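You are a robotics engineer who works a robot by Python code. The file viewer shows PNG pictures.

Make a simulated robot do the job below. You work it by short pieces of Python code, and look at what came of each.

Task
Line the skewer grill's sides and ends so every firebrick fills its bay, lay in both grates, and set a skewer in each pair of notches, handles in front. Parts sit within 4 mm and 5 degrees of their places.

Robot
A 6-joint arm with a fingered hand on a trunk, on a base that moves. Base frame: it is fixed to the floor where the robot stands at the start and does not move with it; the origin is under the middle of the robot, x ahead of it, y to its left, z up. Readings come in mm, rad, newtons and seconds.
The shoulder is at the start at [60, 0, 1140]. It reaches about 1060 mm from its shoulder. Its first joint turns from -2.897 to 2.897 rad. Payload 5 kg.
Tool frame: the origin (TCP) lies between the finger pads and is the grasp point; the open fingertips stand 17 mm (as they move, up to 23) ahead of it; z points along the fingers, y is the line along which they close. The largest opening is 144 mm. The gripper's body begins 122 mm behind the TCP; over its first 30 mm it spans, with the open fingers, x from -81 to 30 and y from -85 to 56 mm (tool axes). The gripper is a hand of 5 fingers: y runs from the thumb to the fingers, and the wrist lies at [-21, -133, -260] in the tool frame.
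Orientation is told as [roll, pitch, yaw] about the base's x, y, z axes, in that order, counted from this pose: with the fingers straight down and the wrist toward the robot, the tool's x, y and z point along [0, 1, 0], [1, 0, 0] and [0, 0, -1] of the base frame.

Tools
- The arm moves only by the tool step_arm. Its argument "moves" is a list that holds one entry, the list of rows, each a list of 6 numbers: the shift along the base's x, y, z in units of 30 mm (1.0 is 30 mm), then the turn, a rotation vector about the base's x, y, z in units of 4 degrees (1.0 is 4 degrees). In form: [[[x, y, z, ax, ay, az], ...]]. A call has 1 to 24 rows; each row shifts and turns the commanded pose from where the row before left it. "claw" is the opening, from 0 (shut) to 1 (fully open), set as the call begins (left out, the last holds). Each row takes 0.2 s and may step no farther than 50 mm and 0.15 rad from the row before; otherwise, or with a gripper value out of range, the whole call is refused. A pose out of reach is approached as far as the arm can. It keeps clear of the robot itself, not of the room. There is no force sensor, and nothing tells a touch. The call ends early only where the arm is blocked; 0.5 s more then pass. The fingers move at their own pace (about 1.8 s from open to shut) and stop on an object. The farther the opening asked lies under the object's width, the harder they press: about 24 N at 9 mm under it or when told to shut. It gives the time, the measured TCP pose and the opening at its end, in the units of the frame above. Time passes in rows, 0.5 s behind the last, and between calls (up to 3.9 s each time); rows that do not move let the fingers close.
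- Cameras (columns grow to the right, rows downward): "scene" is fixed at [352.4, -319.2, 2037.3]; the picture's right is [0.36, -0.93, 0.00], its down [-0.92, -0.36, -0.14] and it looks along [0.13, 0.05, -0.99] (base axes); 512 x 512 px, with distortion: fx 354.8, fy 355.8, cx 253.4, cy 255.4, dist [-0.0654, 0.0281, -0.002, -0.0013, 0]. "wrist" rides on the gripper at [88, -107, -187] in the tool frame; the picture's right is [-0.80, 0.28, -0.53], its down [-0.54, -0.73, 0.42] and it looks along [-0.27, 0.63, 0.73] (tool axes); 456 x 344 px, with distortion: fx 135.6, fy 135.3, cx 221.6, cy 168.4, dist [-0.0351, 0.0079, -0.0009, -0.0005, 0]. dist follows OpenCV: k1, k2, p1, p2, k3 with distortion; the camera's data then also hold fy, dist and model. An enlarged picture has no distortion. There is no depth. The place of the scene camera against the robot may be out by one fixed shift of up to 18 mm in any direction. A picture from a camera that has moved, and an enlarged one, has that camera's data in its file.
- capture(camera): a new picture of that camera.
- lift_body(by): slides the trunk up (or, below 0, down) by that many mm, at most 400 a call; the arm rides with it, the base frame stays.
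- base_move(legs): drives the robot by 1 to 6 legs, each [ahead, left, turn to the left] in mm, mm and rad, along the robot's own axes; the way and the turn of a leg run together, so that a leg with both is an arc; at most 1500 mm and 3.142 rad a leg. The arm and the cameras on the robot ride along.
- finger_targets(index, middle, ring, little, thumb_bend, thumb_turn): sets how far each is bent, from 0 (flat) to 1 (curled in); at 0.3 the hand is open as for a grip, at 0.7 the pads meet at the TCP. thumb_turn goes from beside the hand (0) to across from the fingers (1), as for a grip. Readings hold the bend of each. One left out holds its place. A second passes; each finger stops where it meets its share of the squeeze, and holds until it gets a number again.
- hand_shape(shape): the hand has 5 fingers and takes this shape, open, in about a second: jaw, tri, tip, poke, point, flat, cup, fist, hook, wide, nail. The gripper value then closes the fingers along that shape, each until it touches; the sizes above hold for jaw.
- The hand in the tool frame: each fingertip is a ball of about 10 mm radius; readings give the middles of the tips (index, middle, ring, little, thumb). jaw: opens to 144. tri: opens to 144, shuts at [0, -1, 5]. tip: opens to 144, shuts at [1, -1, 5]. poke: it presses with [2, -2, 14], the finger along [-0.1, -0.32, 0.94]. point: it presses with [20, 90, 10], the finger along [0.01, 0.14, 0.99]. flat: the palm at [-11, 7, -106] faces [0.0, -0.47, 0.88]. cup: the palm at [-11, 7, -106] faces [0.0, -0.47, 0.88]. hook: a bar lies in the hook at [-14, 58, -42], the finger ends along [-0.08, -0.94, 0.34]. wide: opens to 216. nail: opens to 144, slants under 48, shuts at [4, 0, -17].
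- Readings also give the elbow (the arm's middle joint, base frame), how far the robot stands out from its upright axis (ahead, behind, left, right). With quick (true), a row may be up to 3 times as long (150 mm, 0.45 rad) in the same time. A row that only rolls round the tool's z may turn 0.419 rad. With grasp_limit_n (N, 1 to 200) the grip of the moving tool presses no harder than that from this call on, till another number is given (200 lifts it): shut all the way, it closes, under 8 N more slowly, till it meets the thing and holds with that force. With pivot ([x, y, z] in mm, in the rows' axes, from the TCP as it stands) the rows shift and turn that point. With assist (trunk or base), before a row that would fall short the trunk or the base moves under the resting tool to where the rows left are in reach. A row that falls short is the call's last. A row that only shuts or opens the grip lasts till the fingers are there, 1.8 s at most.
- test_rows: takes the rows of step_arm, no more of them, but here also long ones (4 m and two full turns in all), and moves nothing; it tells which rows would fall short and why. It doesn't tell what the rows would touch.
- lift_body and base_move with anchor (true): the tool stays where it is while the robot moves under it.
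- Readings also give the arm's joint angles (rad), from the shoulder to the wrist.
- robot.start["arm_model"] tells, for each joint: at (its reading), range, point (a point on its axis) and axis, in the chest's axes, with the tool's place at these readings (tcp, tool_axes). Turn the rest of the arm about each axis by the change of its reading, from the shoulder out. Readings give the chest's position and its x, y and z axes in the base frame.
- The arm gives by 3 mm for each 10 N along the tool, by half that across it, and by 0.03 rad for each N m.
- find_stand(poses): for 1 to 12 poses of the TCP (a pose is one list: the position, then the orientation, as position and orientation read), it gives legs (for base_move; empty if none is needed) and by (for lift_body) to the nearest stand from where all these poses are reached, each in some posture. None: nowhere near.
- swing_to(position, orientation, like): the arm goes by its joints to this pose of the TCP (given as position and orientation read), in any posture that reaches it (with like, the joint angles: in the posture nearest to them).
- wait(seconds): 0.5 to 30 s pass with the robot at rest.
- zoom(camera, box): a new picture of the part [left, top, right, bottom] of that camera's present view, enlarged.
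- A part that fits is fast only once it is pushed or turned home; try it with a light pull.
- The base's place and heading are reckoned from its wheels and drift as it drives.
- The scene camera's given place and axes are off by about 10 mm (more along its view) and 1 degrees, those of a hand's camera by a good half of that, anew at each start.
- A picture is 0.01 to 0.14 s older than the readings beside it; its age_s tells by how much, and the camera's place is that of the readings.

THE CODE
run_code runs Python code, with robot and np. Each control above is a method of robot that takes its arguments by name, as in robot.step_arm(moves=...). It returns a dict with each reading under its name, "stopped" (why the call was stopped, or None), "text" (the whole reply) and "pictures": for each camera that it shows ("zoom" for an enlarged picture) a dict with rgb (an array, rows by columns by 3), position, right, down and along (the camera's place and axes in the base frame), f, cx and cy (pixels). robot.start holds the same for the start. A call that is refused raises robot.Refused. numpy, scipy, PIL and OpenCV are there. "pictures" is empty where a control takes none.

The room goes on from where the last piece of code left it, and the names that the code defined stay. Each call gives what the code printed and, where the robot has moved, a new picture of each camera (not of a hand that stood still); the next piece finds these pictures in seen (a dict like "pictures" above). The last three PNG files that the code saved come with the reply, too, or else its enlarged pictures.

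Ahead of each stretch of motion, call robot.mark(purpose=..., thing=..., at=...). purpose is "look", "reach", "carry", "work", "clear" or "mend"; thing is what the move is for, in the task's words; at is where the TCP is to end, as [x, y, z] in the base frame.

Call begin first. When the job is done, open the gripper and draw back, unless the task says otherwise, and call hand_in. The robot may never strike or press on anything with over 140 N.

Request:
begin()

```text
The code runs in /workdir/runs/start0.
t: 0.0
position: [-7.0, -462.9, 1129.2]
orientation: [0.002, 0.001, 0.001]
finger_gap: 143.8
shape: jaw
bend: [0.3, 0.3, 0.3, 0.3, 0.3, 0.97]
fingertips: [[8.7, 81.6, 5.6], [-17.0, 81.3, 5.4], [-39.3, 83.5, 0.7], [-60.7, 79.6, -26.2], [0.2, -82.9, 2.8]]
joint angles: [1.962, 0.229, 0.0, 1.646, -0.01, 1.881, -2.662]
elbow: [13.1, -109.7, 1476.4]
trunk travel left (down, up): [-549.0, 41.0]
robot x, y, heading: [0.9, 0.2, -0.004]
stands out: [319.0, 319.0, 319.0, 551.0]
chest position: [-0.4, -1.1, 1139.8]
chest axes: [[1.0, 0.0, 0.0008], [0.0, 1.0, 0.0009], [-0.0008, -0.0009, 1.0]]
at 0 s; pictures: scene, wrist
```

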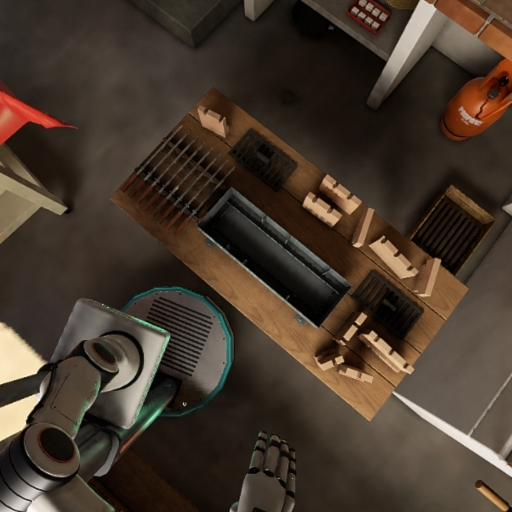

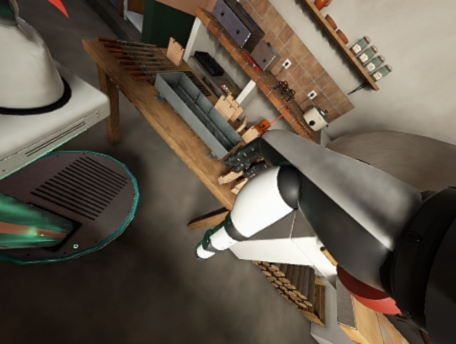

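```python
import json
from PIL import Image
print(robot.start.keys())
for k,v in robot.start.items():
    if k not in('pictures',): print(k,v)
for k,v in robot.start['pictures'].items():
    print(k,{a:b for a,b in v.items() if a!='rgb'})
def sv(p,name,s=1):
    im=Image.fromarray(p['rgb'] if isinstance(p,dict) else p)
    if s!=1: im=im.resize((int(im.width*s),int(im.height*s)),Image.LANCZOS)
    im.save(name)
z=robot.zoom(camera='scene',box=[100,70,480,450]); print(z['text']); 
p=z['pictures']['zoom']; print({a:b for a,b in p.items() if a!='rgb'},p['rgb'].shape)
sv(p,'a.png',2)
```

```text
dict_keys(['stopped', 'text', 't', 'position', 'orientation', 'finger_gap', 'shape', 'bend', 'fingertips', 'joint angles', 'elbow', 'trunk travel left (down, up)', 'robot x, y, heading', 'stands out', 'chest position', 'chest axes', 'pictures', 'arm_model'])
stopped None
text t: 0.0
position: [-7.0, -462.9, 1129.2]
orientation: [0.002, 0.001, 0.001]
finger_gap: 143.8
shape: jaw
bend: [0.3, 0.3, 0.3, 0.3, 0.3, 0.97]
fingertips: [[8.7, 81.6, 5.6], [-17.0, 81.3, 5.4], [-39.3, 83.5, 0.7], [-60.7, 79.6, -26.2], [0.2, -82.9, 2.8]]
joint angles: [1.962, 0.229, 0.0, 1.646, -0.01, 1.881, -2.662]
elbow: [13.1, -109.7, 1476.4]
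trunk travel left (down, up): [-549.0, 41.0]
robot x, y, heading: [0.9, 0.2, -0.004]
stands out: [319.0, 319.0, 319.0, 551.0]
chest position: [-0.4, -1.1, 1139.8]
chest axes: [[1.0, 0.0, 0.0008], [0.0, 1.0, 0.0009], [-0.0008, -0.0009, 1.0]]
t 0.0
position [-7.0, -462.9, 1129.2]
orientation [0.002, 0.001, 0.001]
finger_gap 143.8
shape jaw
bend [0.3, 0.3, 0.3, 0.3, 0.3, 0.97]
fingertips [[8.7, 81.6, 5.6], [-17.0, 81.3, 5.4], [-39.3, 83.5, 0.7], [-60.7, 79.6, -26.2], [0.2, -82.9, 2.8]]
joint angles [1.962, 0.229, 0.0, 1.646, -0.01, 1.881, -2.662]
elbow [13.1, -109.7, 1476.4]
trunk travel left (down, up) [-549.0, 41.0]
robot x, y, heading [0.9, 0.2, -0.004]
stands out [319.0, 319.0, 319.0, 551.0]
chest position [-0.4, -1.1, 1139.8]
chest axes [[1.0, 0.0, 0.0008], [0.0, 1.0, 0.0009], [-0.0008, -0.0009, 1.0]]
arm_model {'at': [1.96192, 0.22899, 0.0, 1.64637, -0.011, 1.88146, -2.66215], 'range': [[-2.86234, 2.86234], [-1.46608, 2.05949], [0.0, 0.0], [0.03491, 2.56563], [-2.86234, 2.86234], [-2.86234, 2.86234], [-3.00197, 3.00197]], 'point': [[60.8, 0.9, -171.4], [60.9, 1.0, 0.2], [51.8, -21.2, 103.6], [16.0, -108.2, 335.9], [-36.2, -234.8, 334.0], [-137.7, -480.9, 250.7], [-95.6, -481.0, 194.7]], 'axis': [[-0.0008, -0.0009, -1.0], [0.9245, -0.3812, -0.0004], [0.0, 0.0, 0.0], [0.9245, -0.3812, -0.0004], [-0.3639, -0.8822, -0.2988], [0.6196, -0.7687, -0.1589], [0.6011, -0.0009, -0.7992]], 'slides': [False, False, False, False, False, False, False], 'tcp': [-4.6, -459.9, -9.7], 'tool_axes': [[0.0003, 1.0, -0.0009], [1.0, -0.0003, -0.0009], [-0.0009, -0.0009, -1.0]]}
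scene {'position': array([ 352.4, -319.2, 2037.3]), 'right': array([ 0.362 , -0.9322,  0.    ]), 'down': array([-0.9225, -0.3583, -0.1438]), 'along': array([ 0.1341,  0.0521, -0.9896]), 'f': 354.8, 'cx': 253.4, 'cy': 255.4, 'fy': 355.8, 'dist': array([-0.0654,  0.0281, -0.002 , -0.0013,  0.    ]), 'model': 'radial', 'age_s': 0.128}
wrist {'position': array([-111.8, -375.6, 1316.5]), 'right': array([ 0.2836, -0.7963,  0.5344]), 'down': array([-0.7251, -0.5427, -0.424 ]), 'along': array([ 0.6276, -0.2673, -0.7312]), 'f': 135.6, 'cx': 221.6, 'cy': 168.4, 'fy': 135.3, 'dist': array([-0.0351,  0.0079, -0.0009, -0.0005,  0.    ]), 'model': 'radial', 'age_s': 0.04}
1.30 times; it has an f, cx and cy of its own
{'position': array([ 352.4, -319.2, 2037.3]), 'right': array([ 0.362 , -0.9322,  0.    ]), 'down': array([-0.9225, -0.3583, -0.1438]), 'along': array([ 0.1341,  0.0521, -0.9896]), 'f': 461.9, 'cx': 204.9, 'cy': 248.3, 'age_s': 0.128} (512, 512, 3)
at 0 s; pictures: a.png
```

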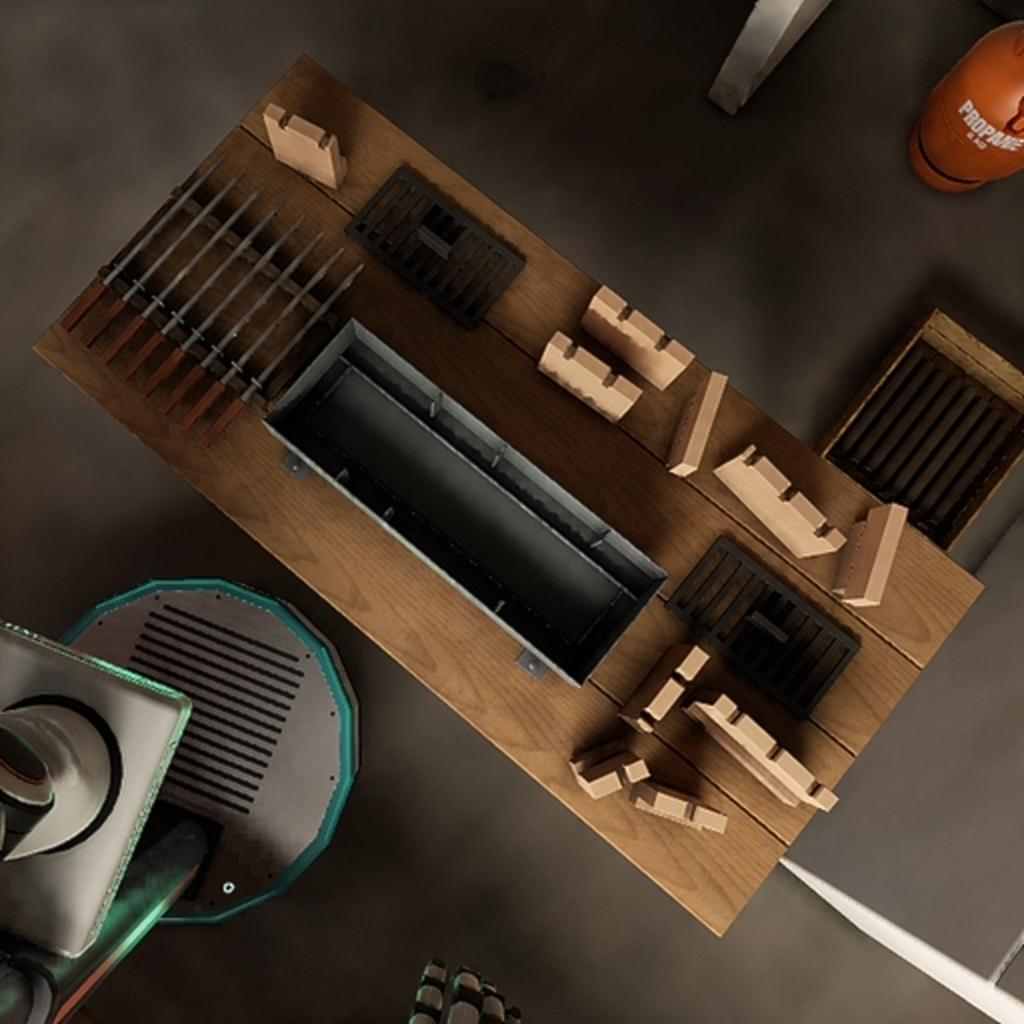

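```python
Z={}
def zs(name,box,cam='scene',s=2,gam=1.0,save=True):
    z=robot.zoom(camera=cam,box=box); p=z['pictures']['zoom']; Z[name]=p
    im=p['rgb'].astype(float)/255
    im=(im**gam*255).astype(np.uint8)
    if save: sv(im,name+'.png',s)
    return p
zs('g1',[190,175,290,275],gam=0.6);zs('g2',[260,230,360,330],gam=0.6);zs('g0',[190,170,360,340],gam=0.6)
```

```text
at 0 s; pictures: g1.png, g2.png, g0.png
```

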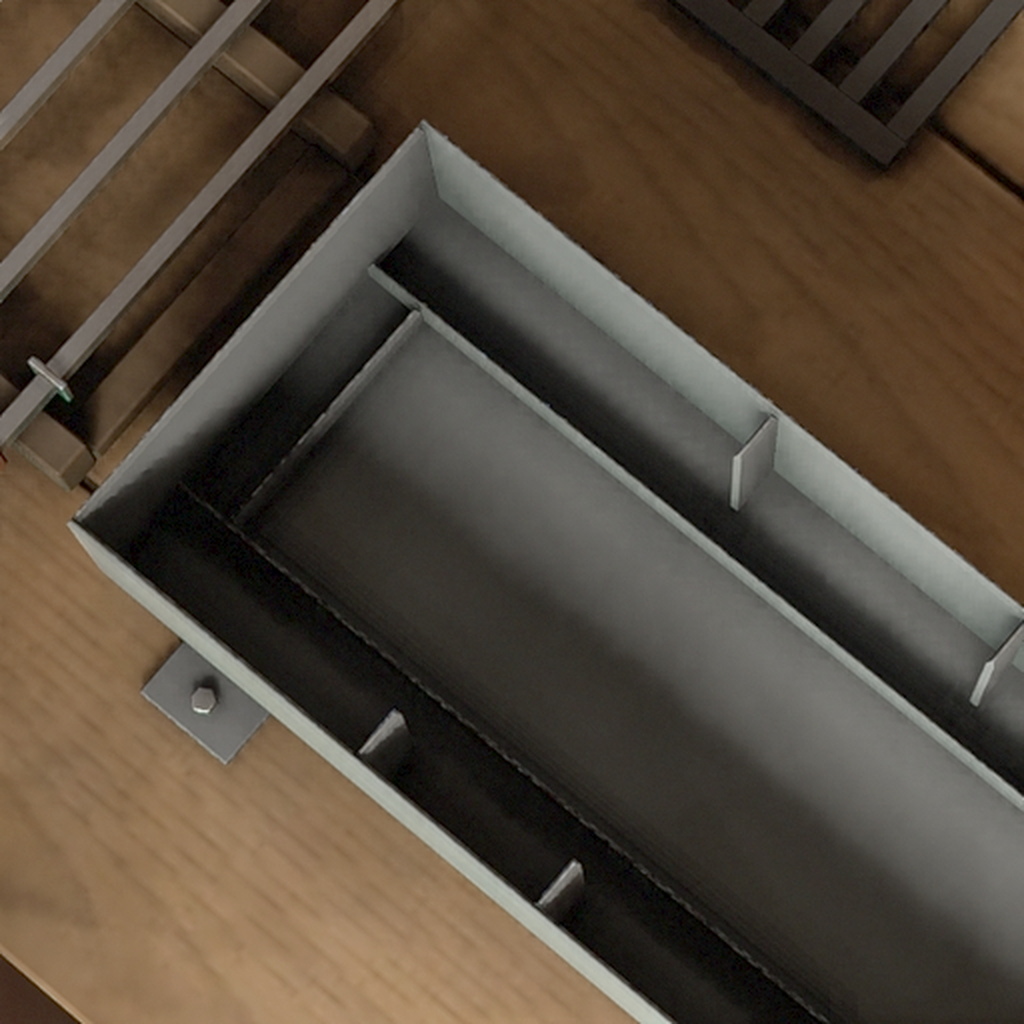

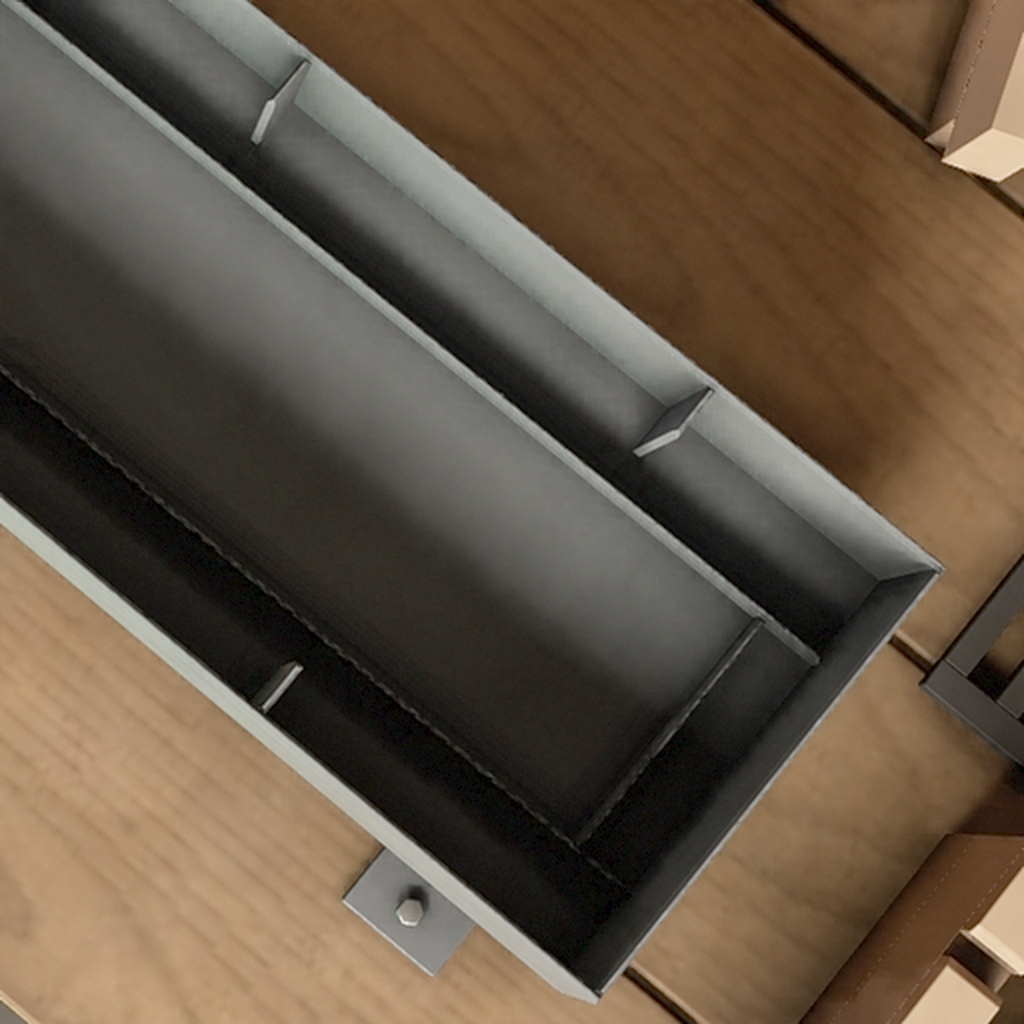

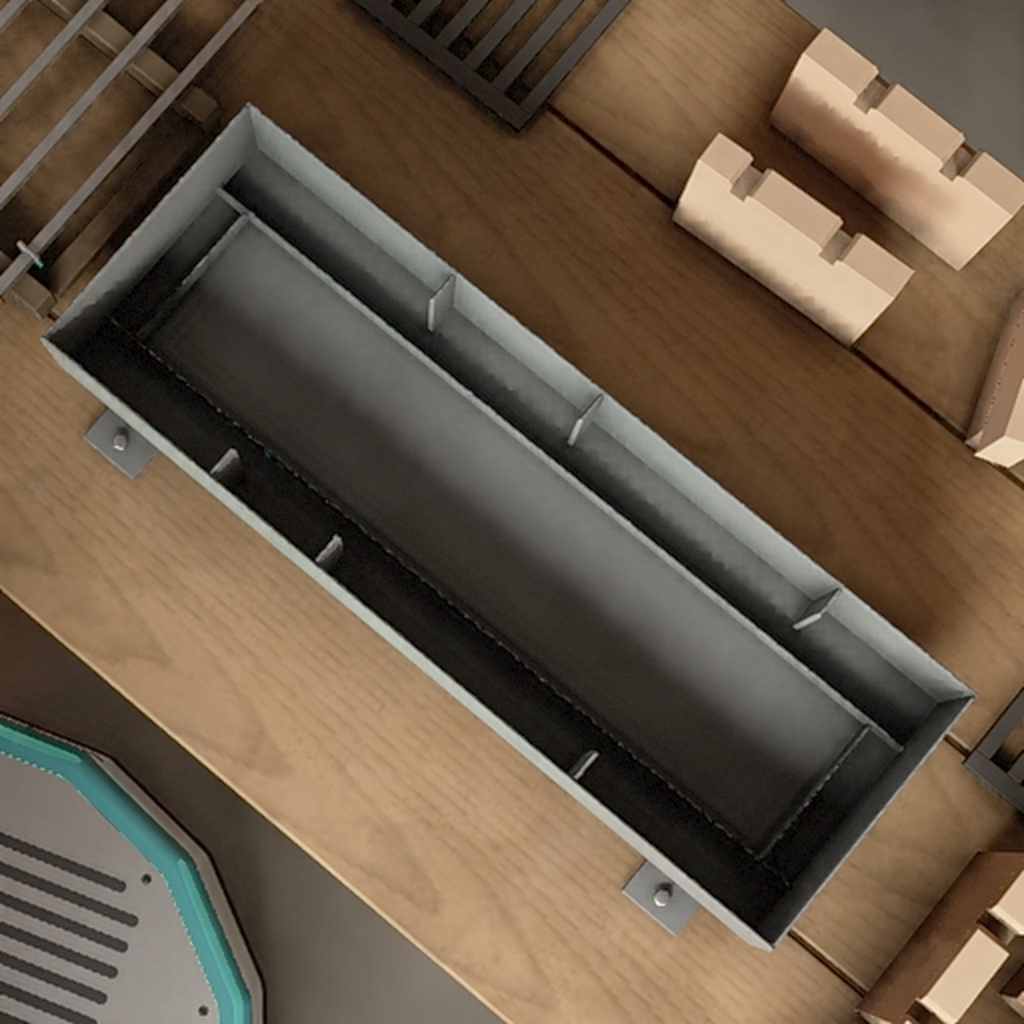

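```python
zs('b1',[295,165,385,255],gam=0.8);zs('b2',[360,220,450,310],gam=0.8);zs('b3',[310,295,420,405],gam=0.8)
```

```text
at 0 s; pictures: b1.png, b2.png, b3.png
```

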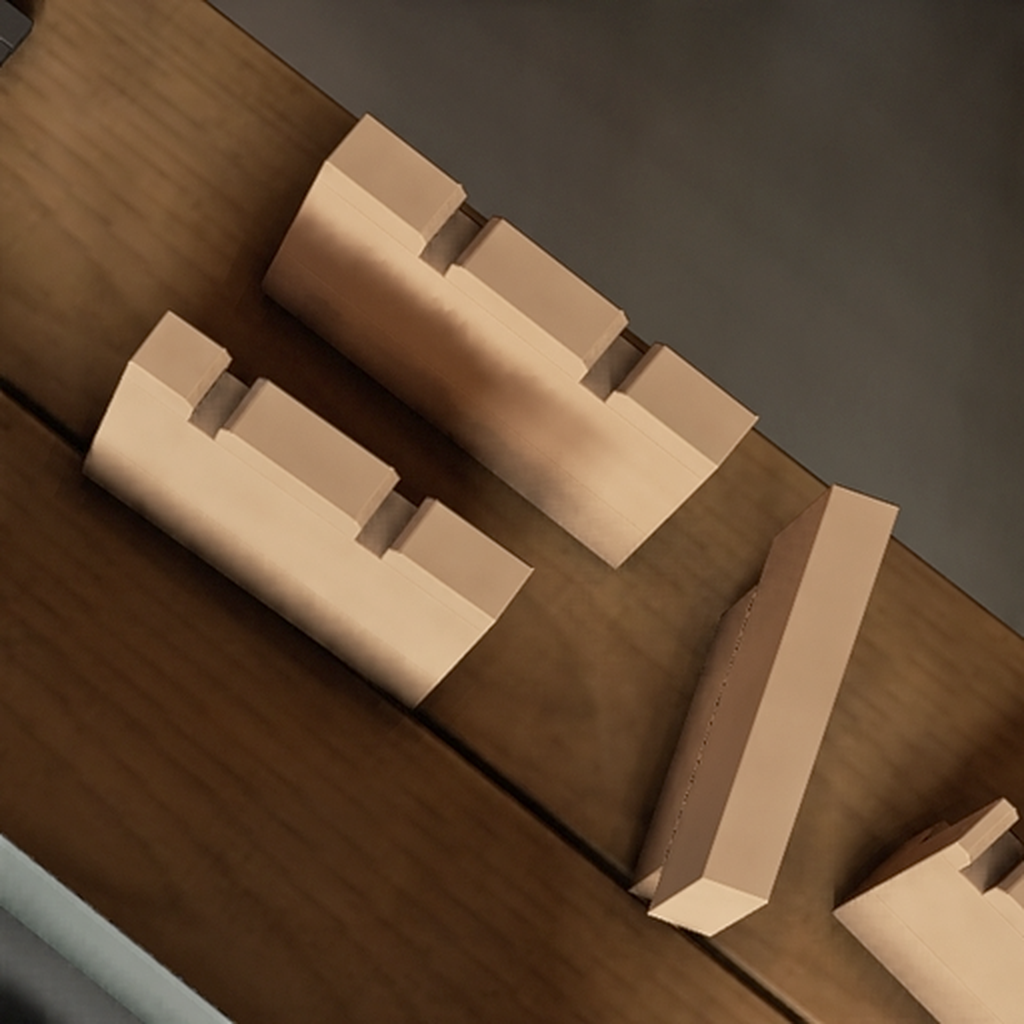

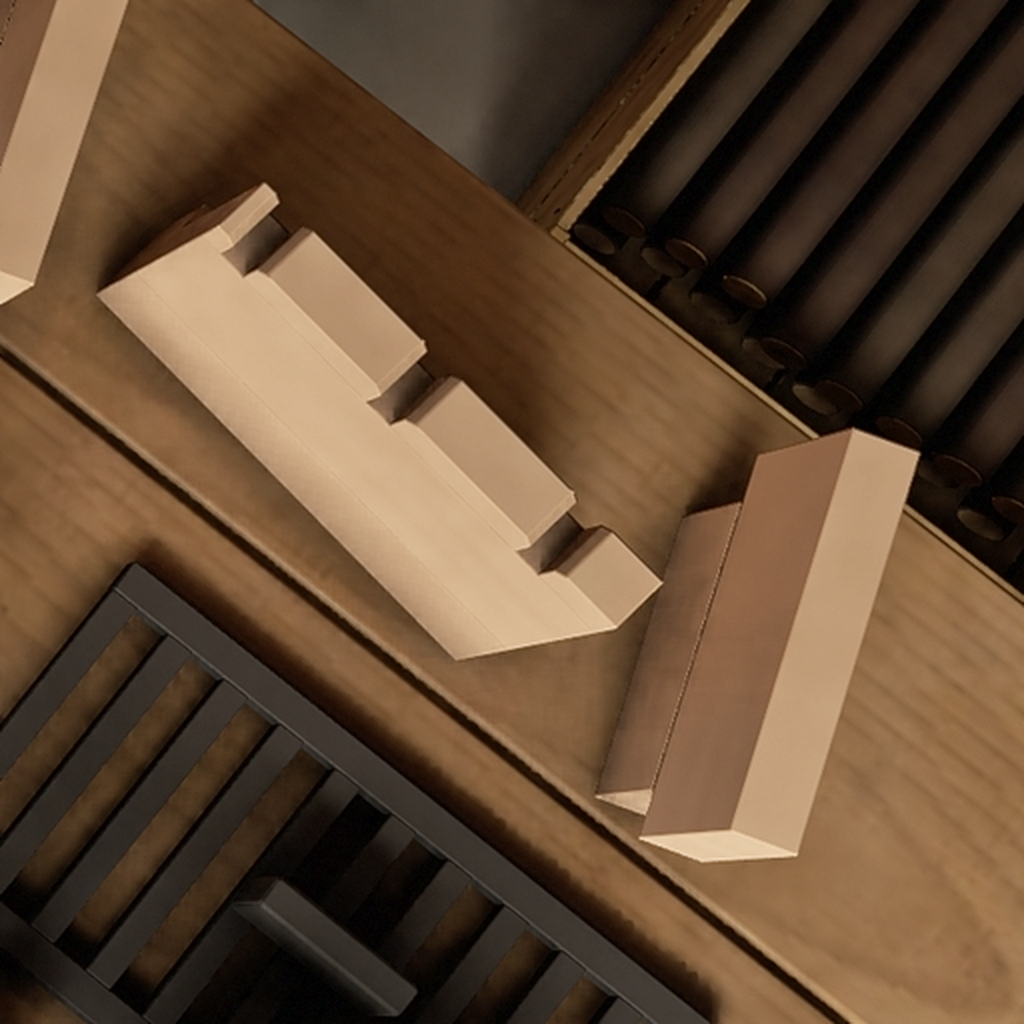

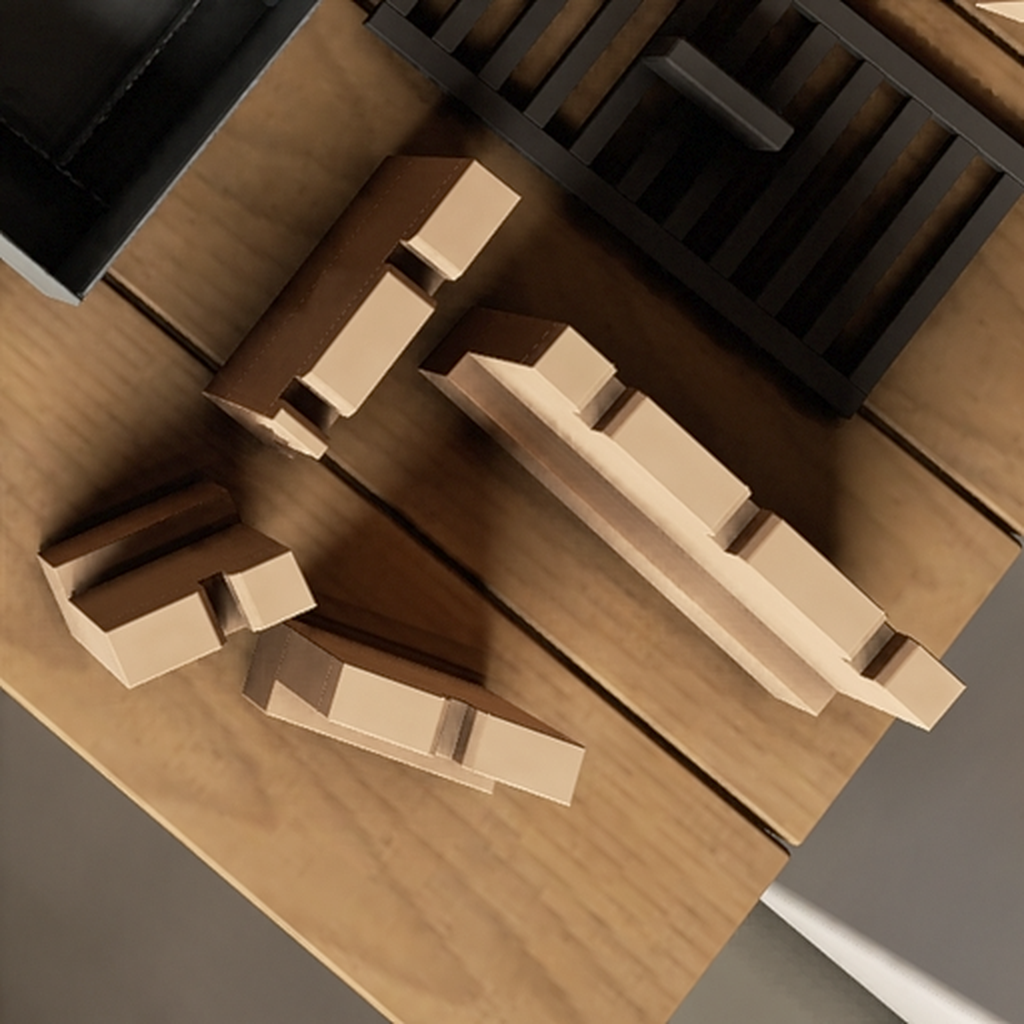

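```python
zs('s1',[110,110,240,240],gam=0.6);zs('s2',[190,95,305,210],gam=0.6);zs('s3',[345,260,435,350],gam=0.5)
```

```text
at 0 s; pictures: s1.png, s2.png, s3.png
```

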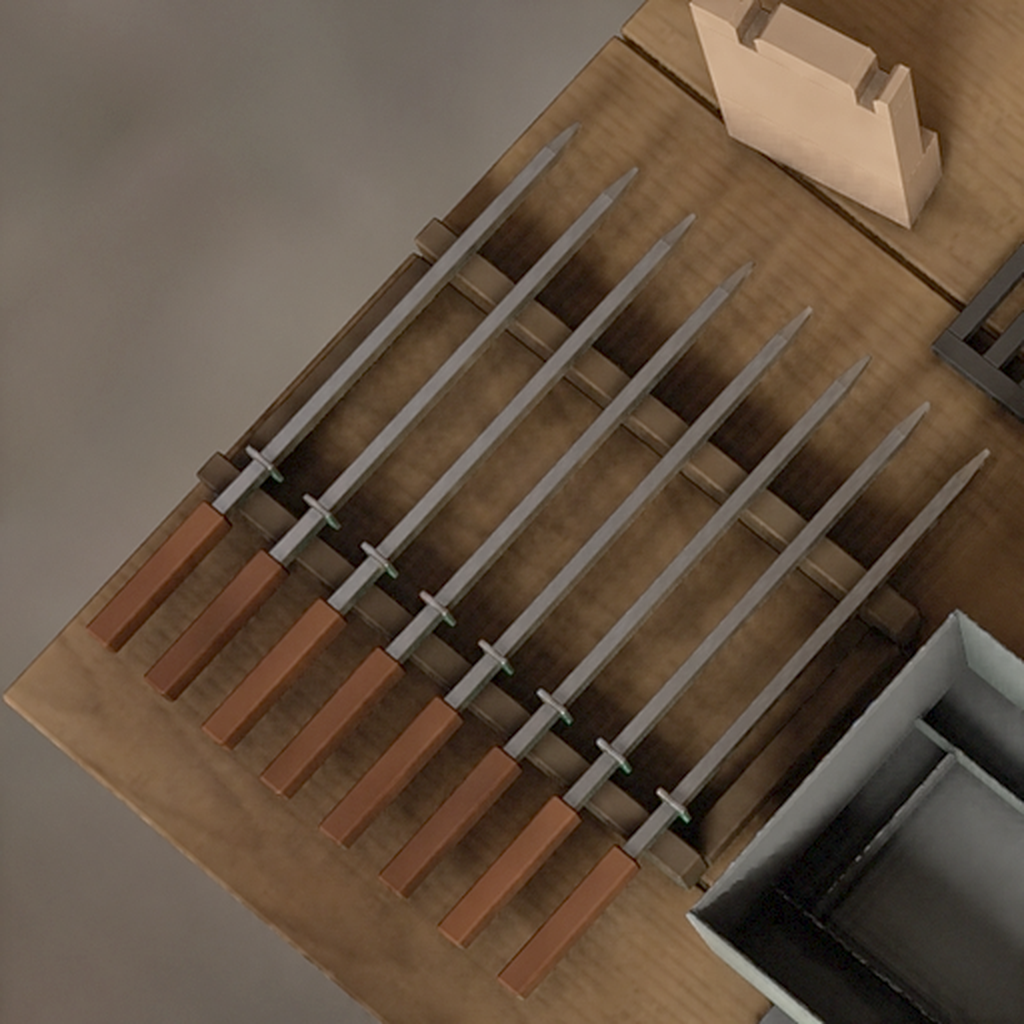

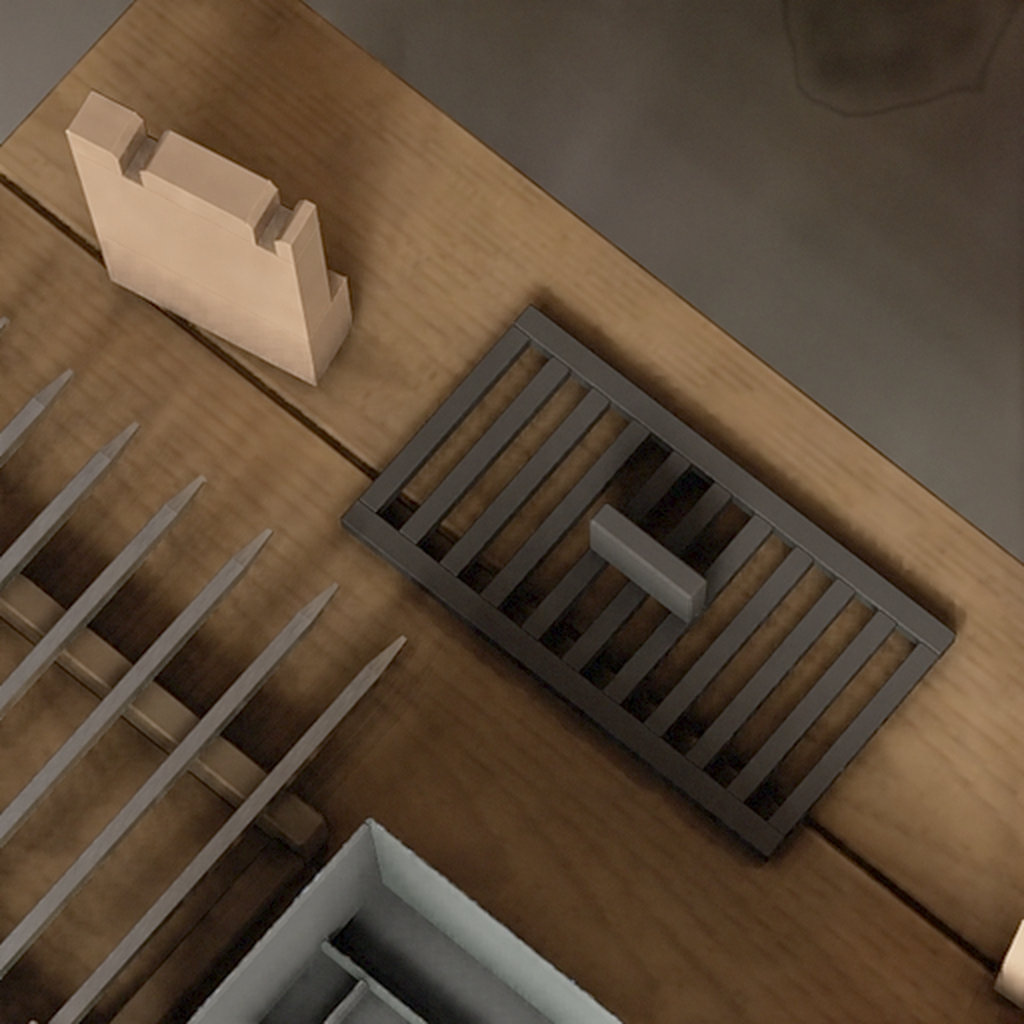

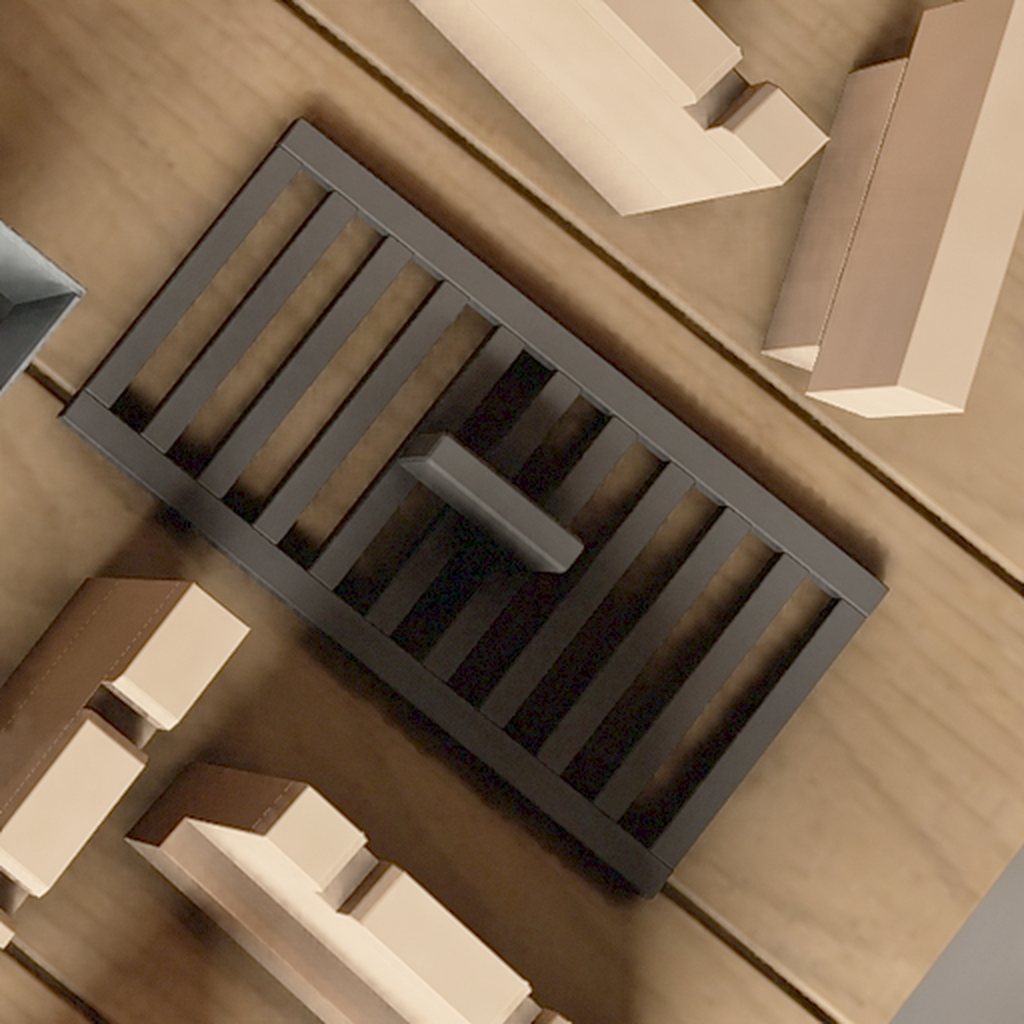

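```python
zs('w0',[70,20,290,200],cam='wrist',gam=0.7,s=2.4);zs('w1',[140,60,240,160],cam='wrist',gam=0.7,s=2.4);zs('w2',[190,90,280,200],cam='wrist',gam=0.7,s=2.4)
for k in ['w0','w1','w2']: print(Z[k]['rgb'].shape,Z[k]['f'])
```

```text
(347, 456, 3) 251.9
(347, 456, 3) 456.6
(347, 456, 3) 420.8
at 0 s; pictures: w0.png, w1.png, w2.png
```

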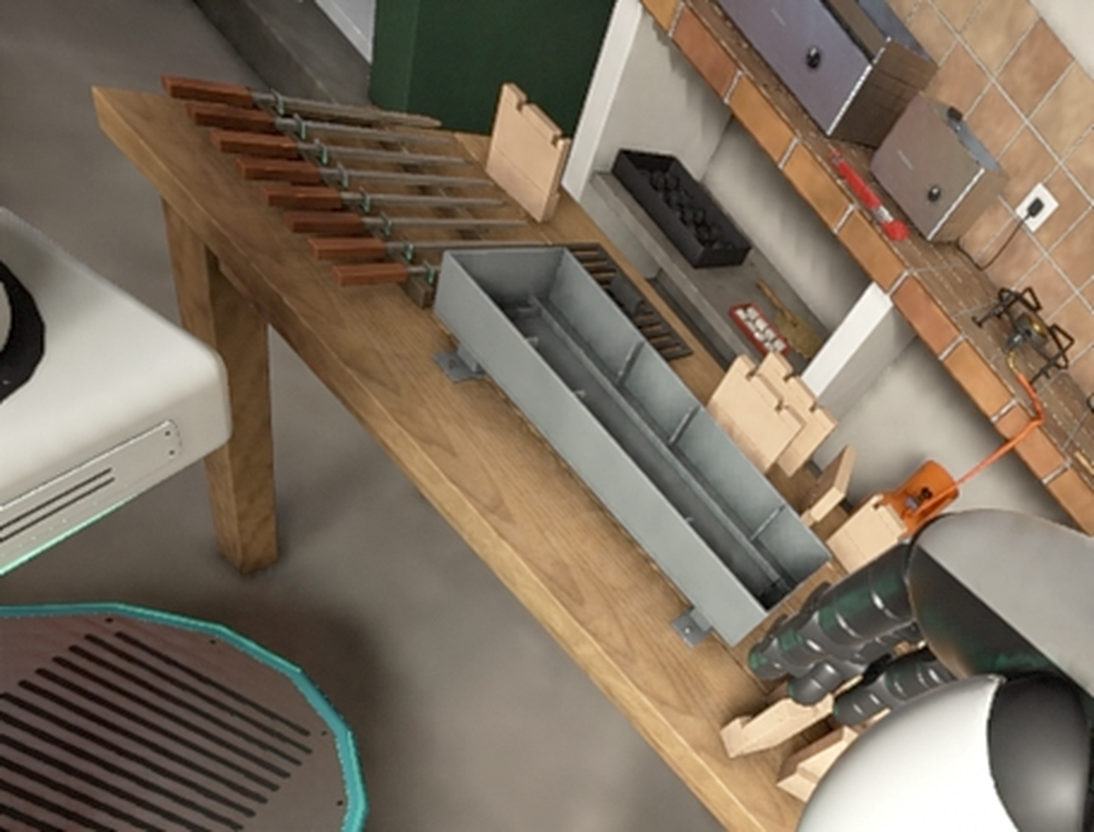

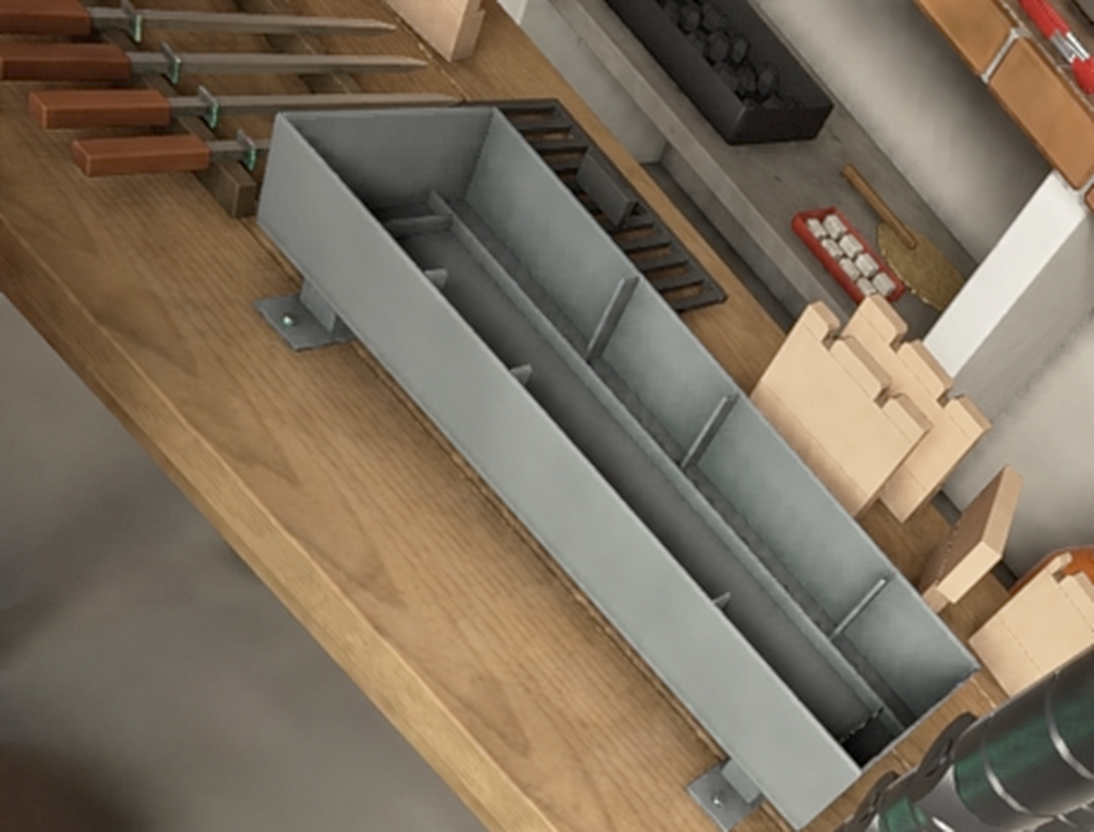

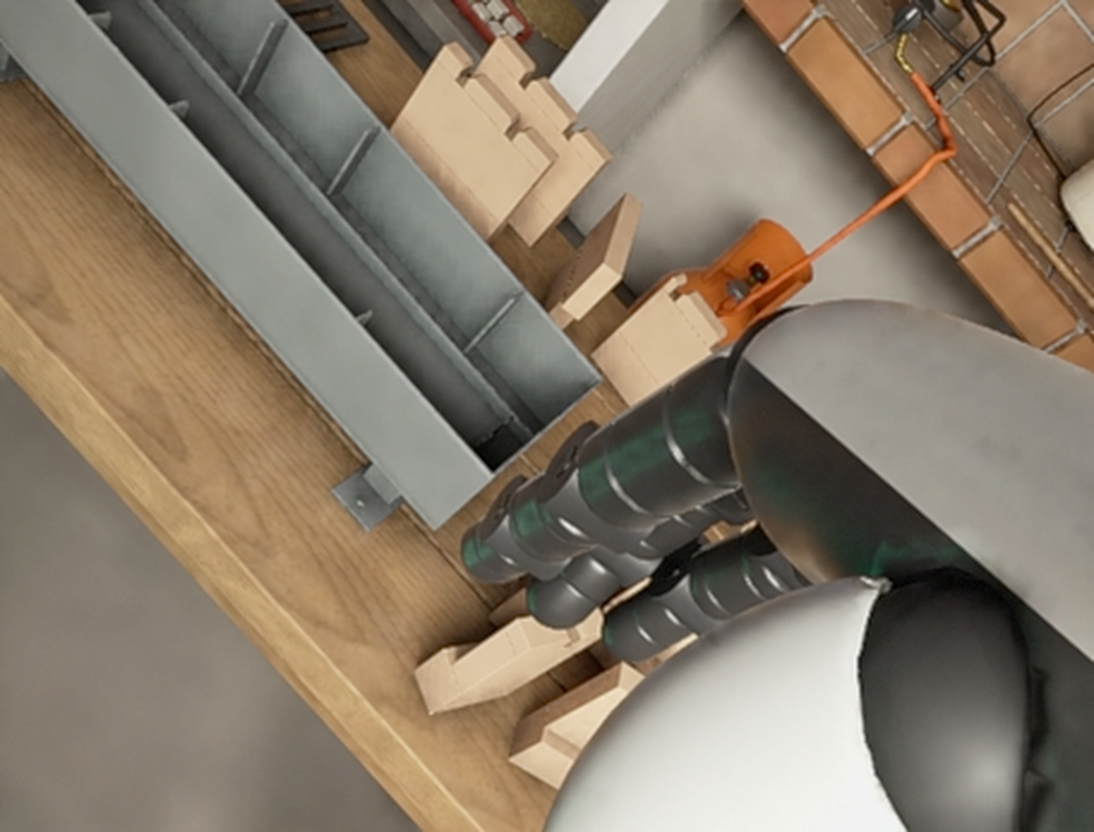

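```python
from scipy.optimize import least_squares
from scipy.spatial.transform import Rotation as Rot
import cv2, pickle
np.set_printoptions(precision=2,suppress=True,linewidth=150)
def ray(p,u,v,s=1):
    u=(u+0.5)/s-0.5; v=(v+0.5)/s-0.5
    x=(u-p['cx'])/p['f']; y=(v-p['cy'])/p.get('fy',p['f'])
    if 'dist' in p:
        q=cv2.undistortPoints(np.array([[[x,y]]],float),np.eye(3),np.array(p['dist'],float))[0,0]; x,y=q
    d=p['along']+x*p['right']+y*p['down']
    return np.array(p['position'],float),d/np.linalg.norm(d)
def atz(p,u,v,z,s=1):
    o,d=ray(p,u,v,s); return o+d*(z-o[2])/d[2]
def tri(rs):
    A=np.zeros((3,3));b=np.zeros(3)
    for o,d in rs:
        M=np.eye(3)-np.outer(d,d);A+=M;b+=M@o
    X=np.linalg.solve(A,b)
    return X,[np.linalg.norm(np.cross(X-o,d)) for o,d in rs]
pairs={'FLtop':(('g1',72,525),('w1',280,113)),'BLtop':(('g1',423,122),('w1',496,108)),'BRtop':(('g2',943,569),('w1',979,668)),'FRtop':(('g2',598,998),('w1',861,775)),
'boltL':(('g1',204,699),('w1',289,320)),'boltR':(('g2',410,911),('w1',717,801)),'footL':(('g1',141,692),('w1',255,303)),'footL2':(('g1',227,765),('w1',294,350)),
'b1topL':(('b1',131,362),('w1',808,302)),'b1topR':(('b1',495,621),('w1',918,440)),'b1botR':(('b1',415,708),('w1',858,517)),
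'tablecorner':(('s1',4,697),('w0',93,87)),'sk8':(('s1',499,978),('w1',72,140))}
for k,(a,b) in pairs.items():
    X,e=tri([ray(Z[a[0]],a[1],a[2],2),ray(Z[b[0]],b[1],b[2],2.4)]);print(k,X,np.array(e))
```

```text
FLtop [533.35 -48.98 879.68] [2.45 2.45]
BLtop [ 702.59 -104.52  877.28] [2.15 2.15]
BRtop [ 533.66 -593.86  879.94] [3.34 3.34]
FRtop [ 365.82 -537.1   882.84] [1.84 1.84]
boltL [507.5  -92.11 779.35] [1.67 1.67]
boltR [ 371.03 -485.77  784.58] [1.83 1.83]
footL [502.22 -71.12 778.29] [2.6 2.6]
footL2 [ 488.64 -108.07  778.08] [1.35 1.35]
b1topL [ 758.73 -351.15  890.95] [1.71 1.71]
b1topR [ 726.71 -480.21  880.06] [2.03 2.03]
b1botR [ 716.97 -479.42  798.12] [0.05 0.05]
tablecorner [531.5  320.92 771.77] [3.63 3.63]
sk8 [486.23  37.81 809.39] [2.21 2.21]
at 0 s; pictures: none, as the robot has not moved
```

```python
import time
SC0=robot.start['pictures']['scene']
F=2128.0
def mosaic(cam,boxes,Fm,rep=1):
    ps=[]
    for b in boxes:
        for r in range(rep):
            ps.append(robot.zoom(camera=cam,box=list(b))['pictures']['zoom'])
    xs=[];ys=[]
    for p in ps:
        h,w=p['rgb'].shape[:2]
        xs+=[(-p['cx'])/p['f']*Fm,(w-1-p['cx'])/p['f']*Fm];ys+=[(-p['cy'])/p['f']*Fm,(h-1-p['cy'])/p['f']*Fm]
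    cx=-np.floor(min(xs));cy=-np.floor(min(ys));W=int(max(xs)+cx)+1;H=int(max(ys)+cy)+1
    acc=np.zeros((H,W,3),np.float32);wt=np.zeros((H,W),np.float32)
    for p in ps:
        h,w=p['rgb'].shape[:2];k=Fm/p['f']
        M=np.array([[k,0,cx-k*p['cx']],[0,k,cy-k*p['cy']]])
        wx=np.minimum(np.arange(w),np.arange(w)[::-1]);wy=np.minimum(np.arange(h),np.arange(h)[::-1])
        ww=np.clip(np.minimum(wx[None,:],wy[:,None])-2,0,30).astype(np.float32)
        a=cv2.warpAffine(p['rgb'].astype(np.float32),M,(W,H),flags=cv2.INTER_CUBIC)
        b=cv2.warpAffine(ww,M,(W,H),flags=cv2.INTER_LINEAR)
        acc+=a*b[...,None];wt+=b
    out=dict(ps[0]);out.update(rgb=(acc/np.maximum(wt,1e-6)[...,None]).clip(0,255),f=Fm,cx=cx,cy=cy,parts=ps)
    return out
t0=time.time()
boxes=[(x,y,x+84,y+84) for x in range(100,430,66) for y in range(80,380,66)]
M0=mosaic('scene',boxes,F)
print(time.time()-t0,M0['rgb'].shape,[ (p['f'],p['cx'],p['cy']) for p in M0['parts'][:25:4]])
sv(((M0['rgb']/255)**0.7*255).astype(np.uint8),'a.png',0.5)
```

```text
24.245326042175293 (2150, 2150, 3) [(2094.4, 923.3, 1052.0), (2072.1, 918.1, -520.0), (2138.4, 531.9, -135.9), (2155.7, 130.1, 264.1), (2117.2, -266.5, 660.9), (2048.2, -645.1, 1039.1), (2034.6, -642.3, -511.6)]
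at 0 s; pictures: a.png
```

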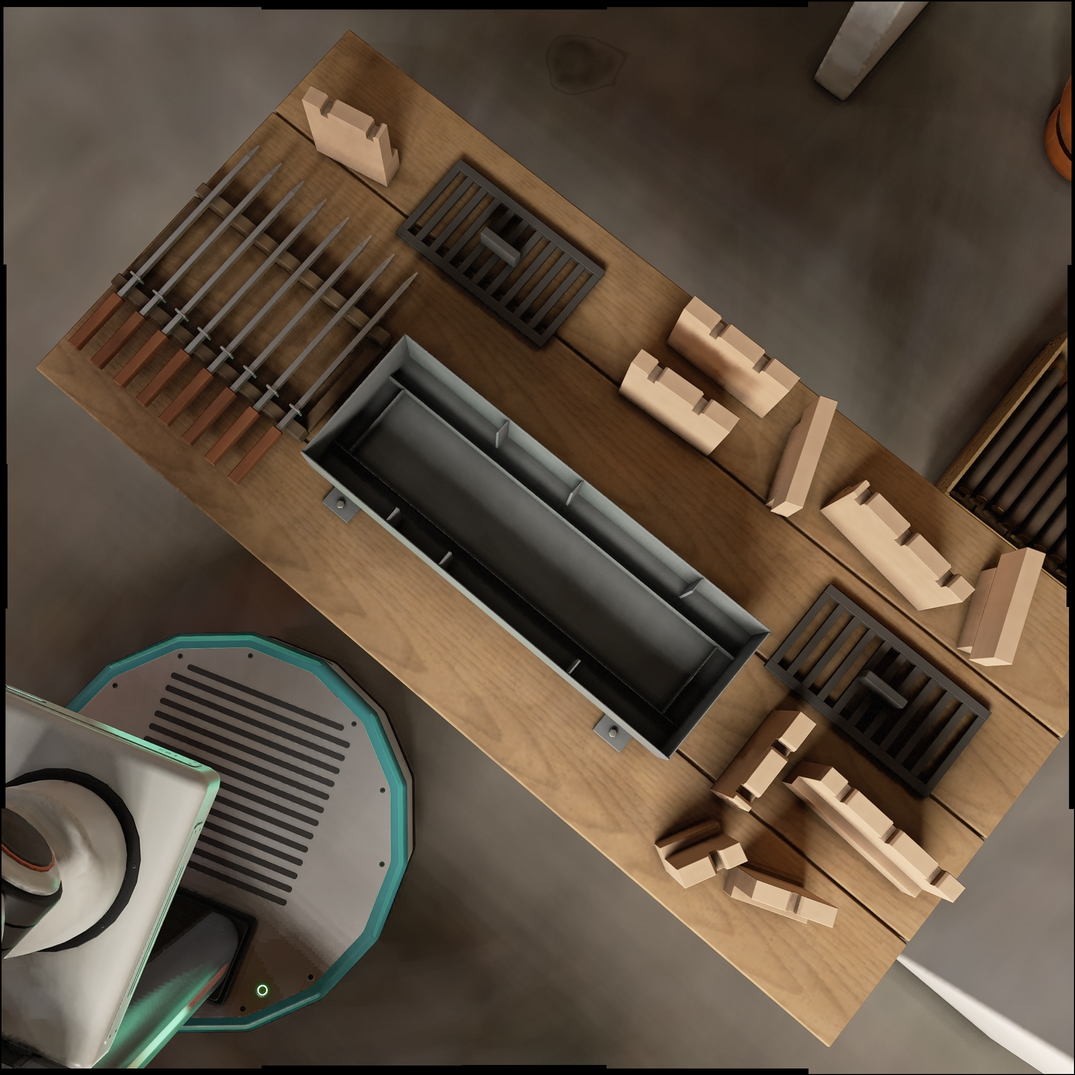

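```python
from PIL import ImageDraw
def proj(p,X):
    X=np.atleast_2d(np.array(X,float))-p['position']
    z=X@p['along'];x=X@p['right']/z;y=X@p['down']/z
    if 'dist' in p:
        k1,k2,p1,p2,k3=p['dist'];r2=x*x+y*y;c=1+k1*r2+k2*r2*r2+k3*r2**3
        x,y=x*c+2*p1*x*y+p2*(r2+2*x*x),y*c+p1*(r2+2*y*y)+2*p2*x*y
    return np.stack([p['f']*x+p['cx'],p.get('fy',p['f'])*y+p['cy']],1)
def crop(p,box,name,s=None,gam=0.7,lines=None,pts=None,tick=20,gain=1.0,lw=1):
    l,t,r,b=[int(v) for v in box]
    if s is None: s=1024/max(r-l,b-t)
    M=np.array([[s,0,(0.5-l)*s-0.5],[0,s,(0.5-t)*s-0.5]])
    im=cv2.warpAffine(p['rgb'].astype(np.float32),M,(int((r-l)*s),int((b-t)*s)),flags=cv2.INTER_CUBIC)
    im=((im.clip(0,255)/255*gain).clip(0,1)**gam*255).astype(np.uint8)
    im=Image.fromarray(im);d=ImageDraw.Draw(im)
    T=lambda q:((q[0]-l+0.5)*s-0.5,(q[1]-t+0.5)*s-0.5)
    if tick:
        for x in range((l//tick+1)*tick,r,tick):
            X=T((x,0))[0];d.line([(X,0),(X,8)],fill='yellow');d.text((X-10,9),str(x),fill='yellow')
        for y in range((t//tick+1)*tick,b,tick):
            Y=T((0,y))[1];d.line([(0,Y),(8,Y)],fill='yellow');d.text((10,Y-5),str(y),fill='yellow')
    for L in (lines or []):
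        col=L[2] if len(L)>2 else 'cyan'
        q=proj(p,[L[0],L[1]]);d.line([T(q[0]),T(q[1])],fill=col,width=lw)
    for P in (pts if pts is not None else []):
        q=T(proj(p,P)[0] if len(P)==3 else P);d.ellipse([q[0]-2,q[1]-2,q[0]+2,q[1]+2],outline='red')
    if name: im.save(name+'.png')
    return im
crop(M0,(1290,1600,1290+256,1600+256),'a');crop(M0,(1430,1660,1430+256,1660+256),'b');crop(M0,(1400,1390,1400+256,1390+256),'c',gam=0.6)
```

```text
at 0 s; pictures: a.png, b.png, c.png
```

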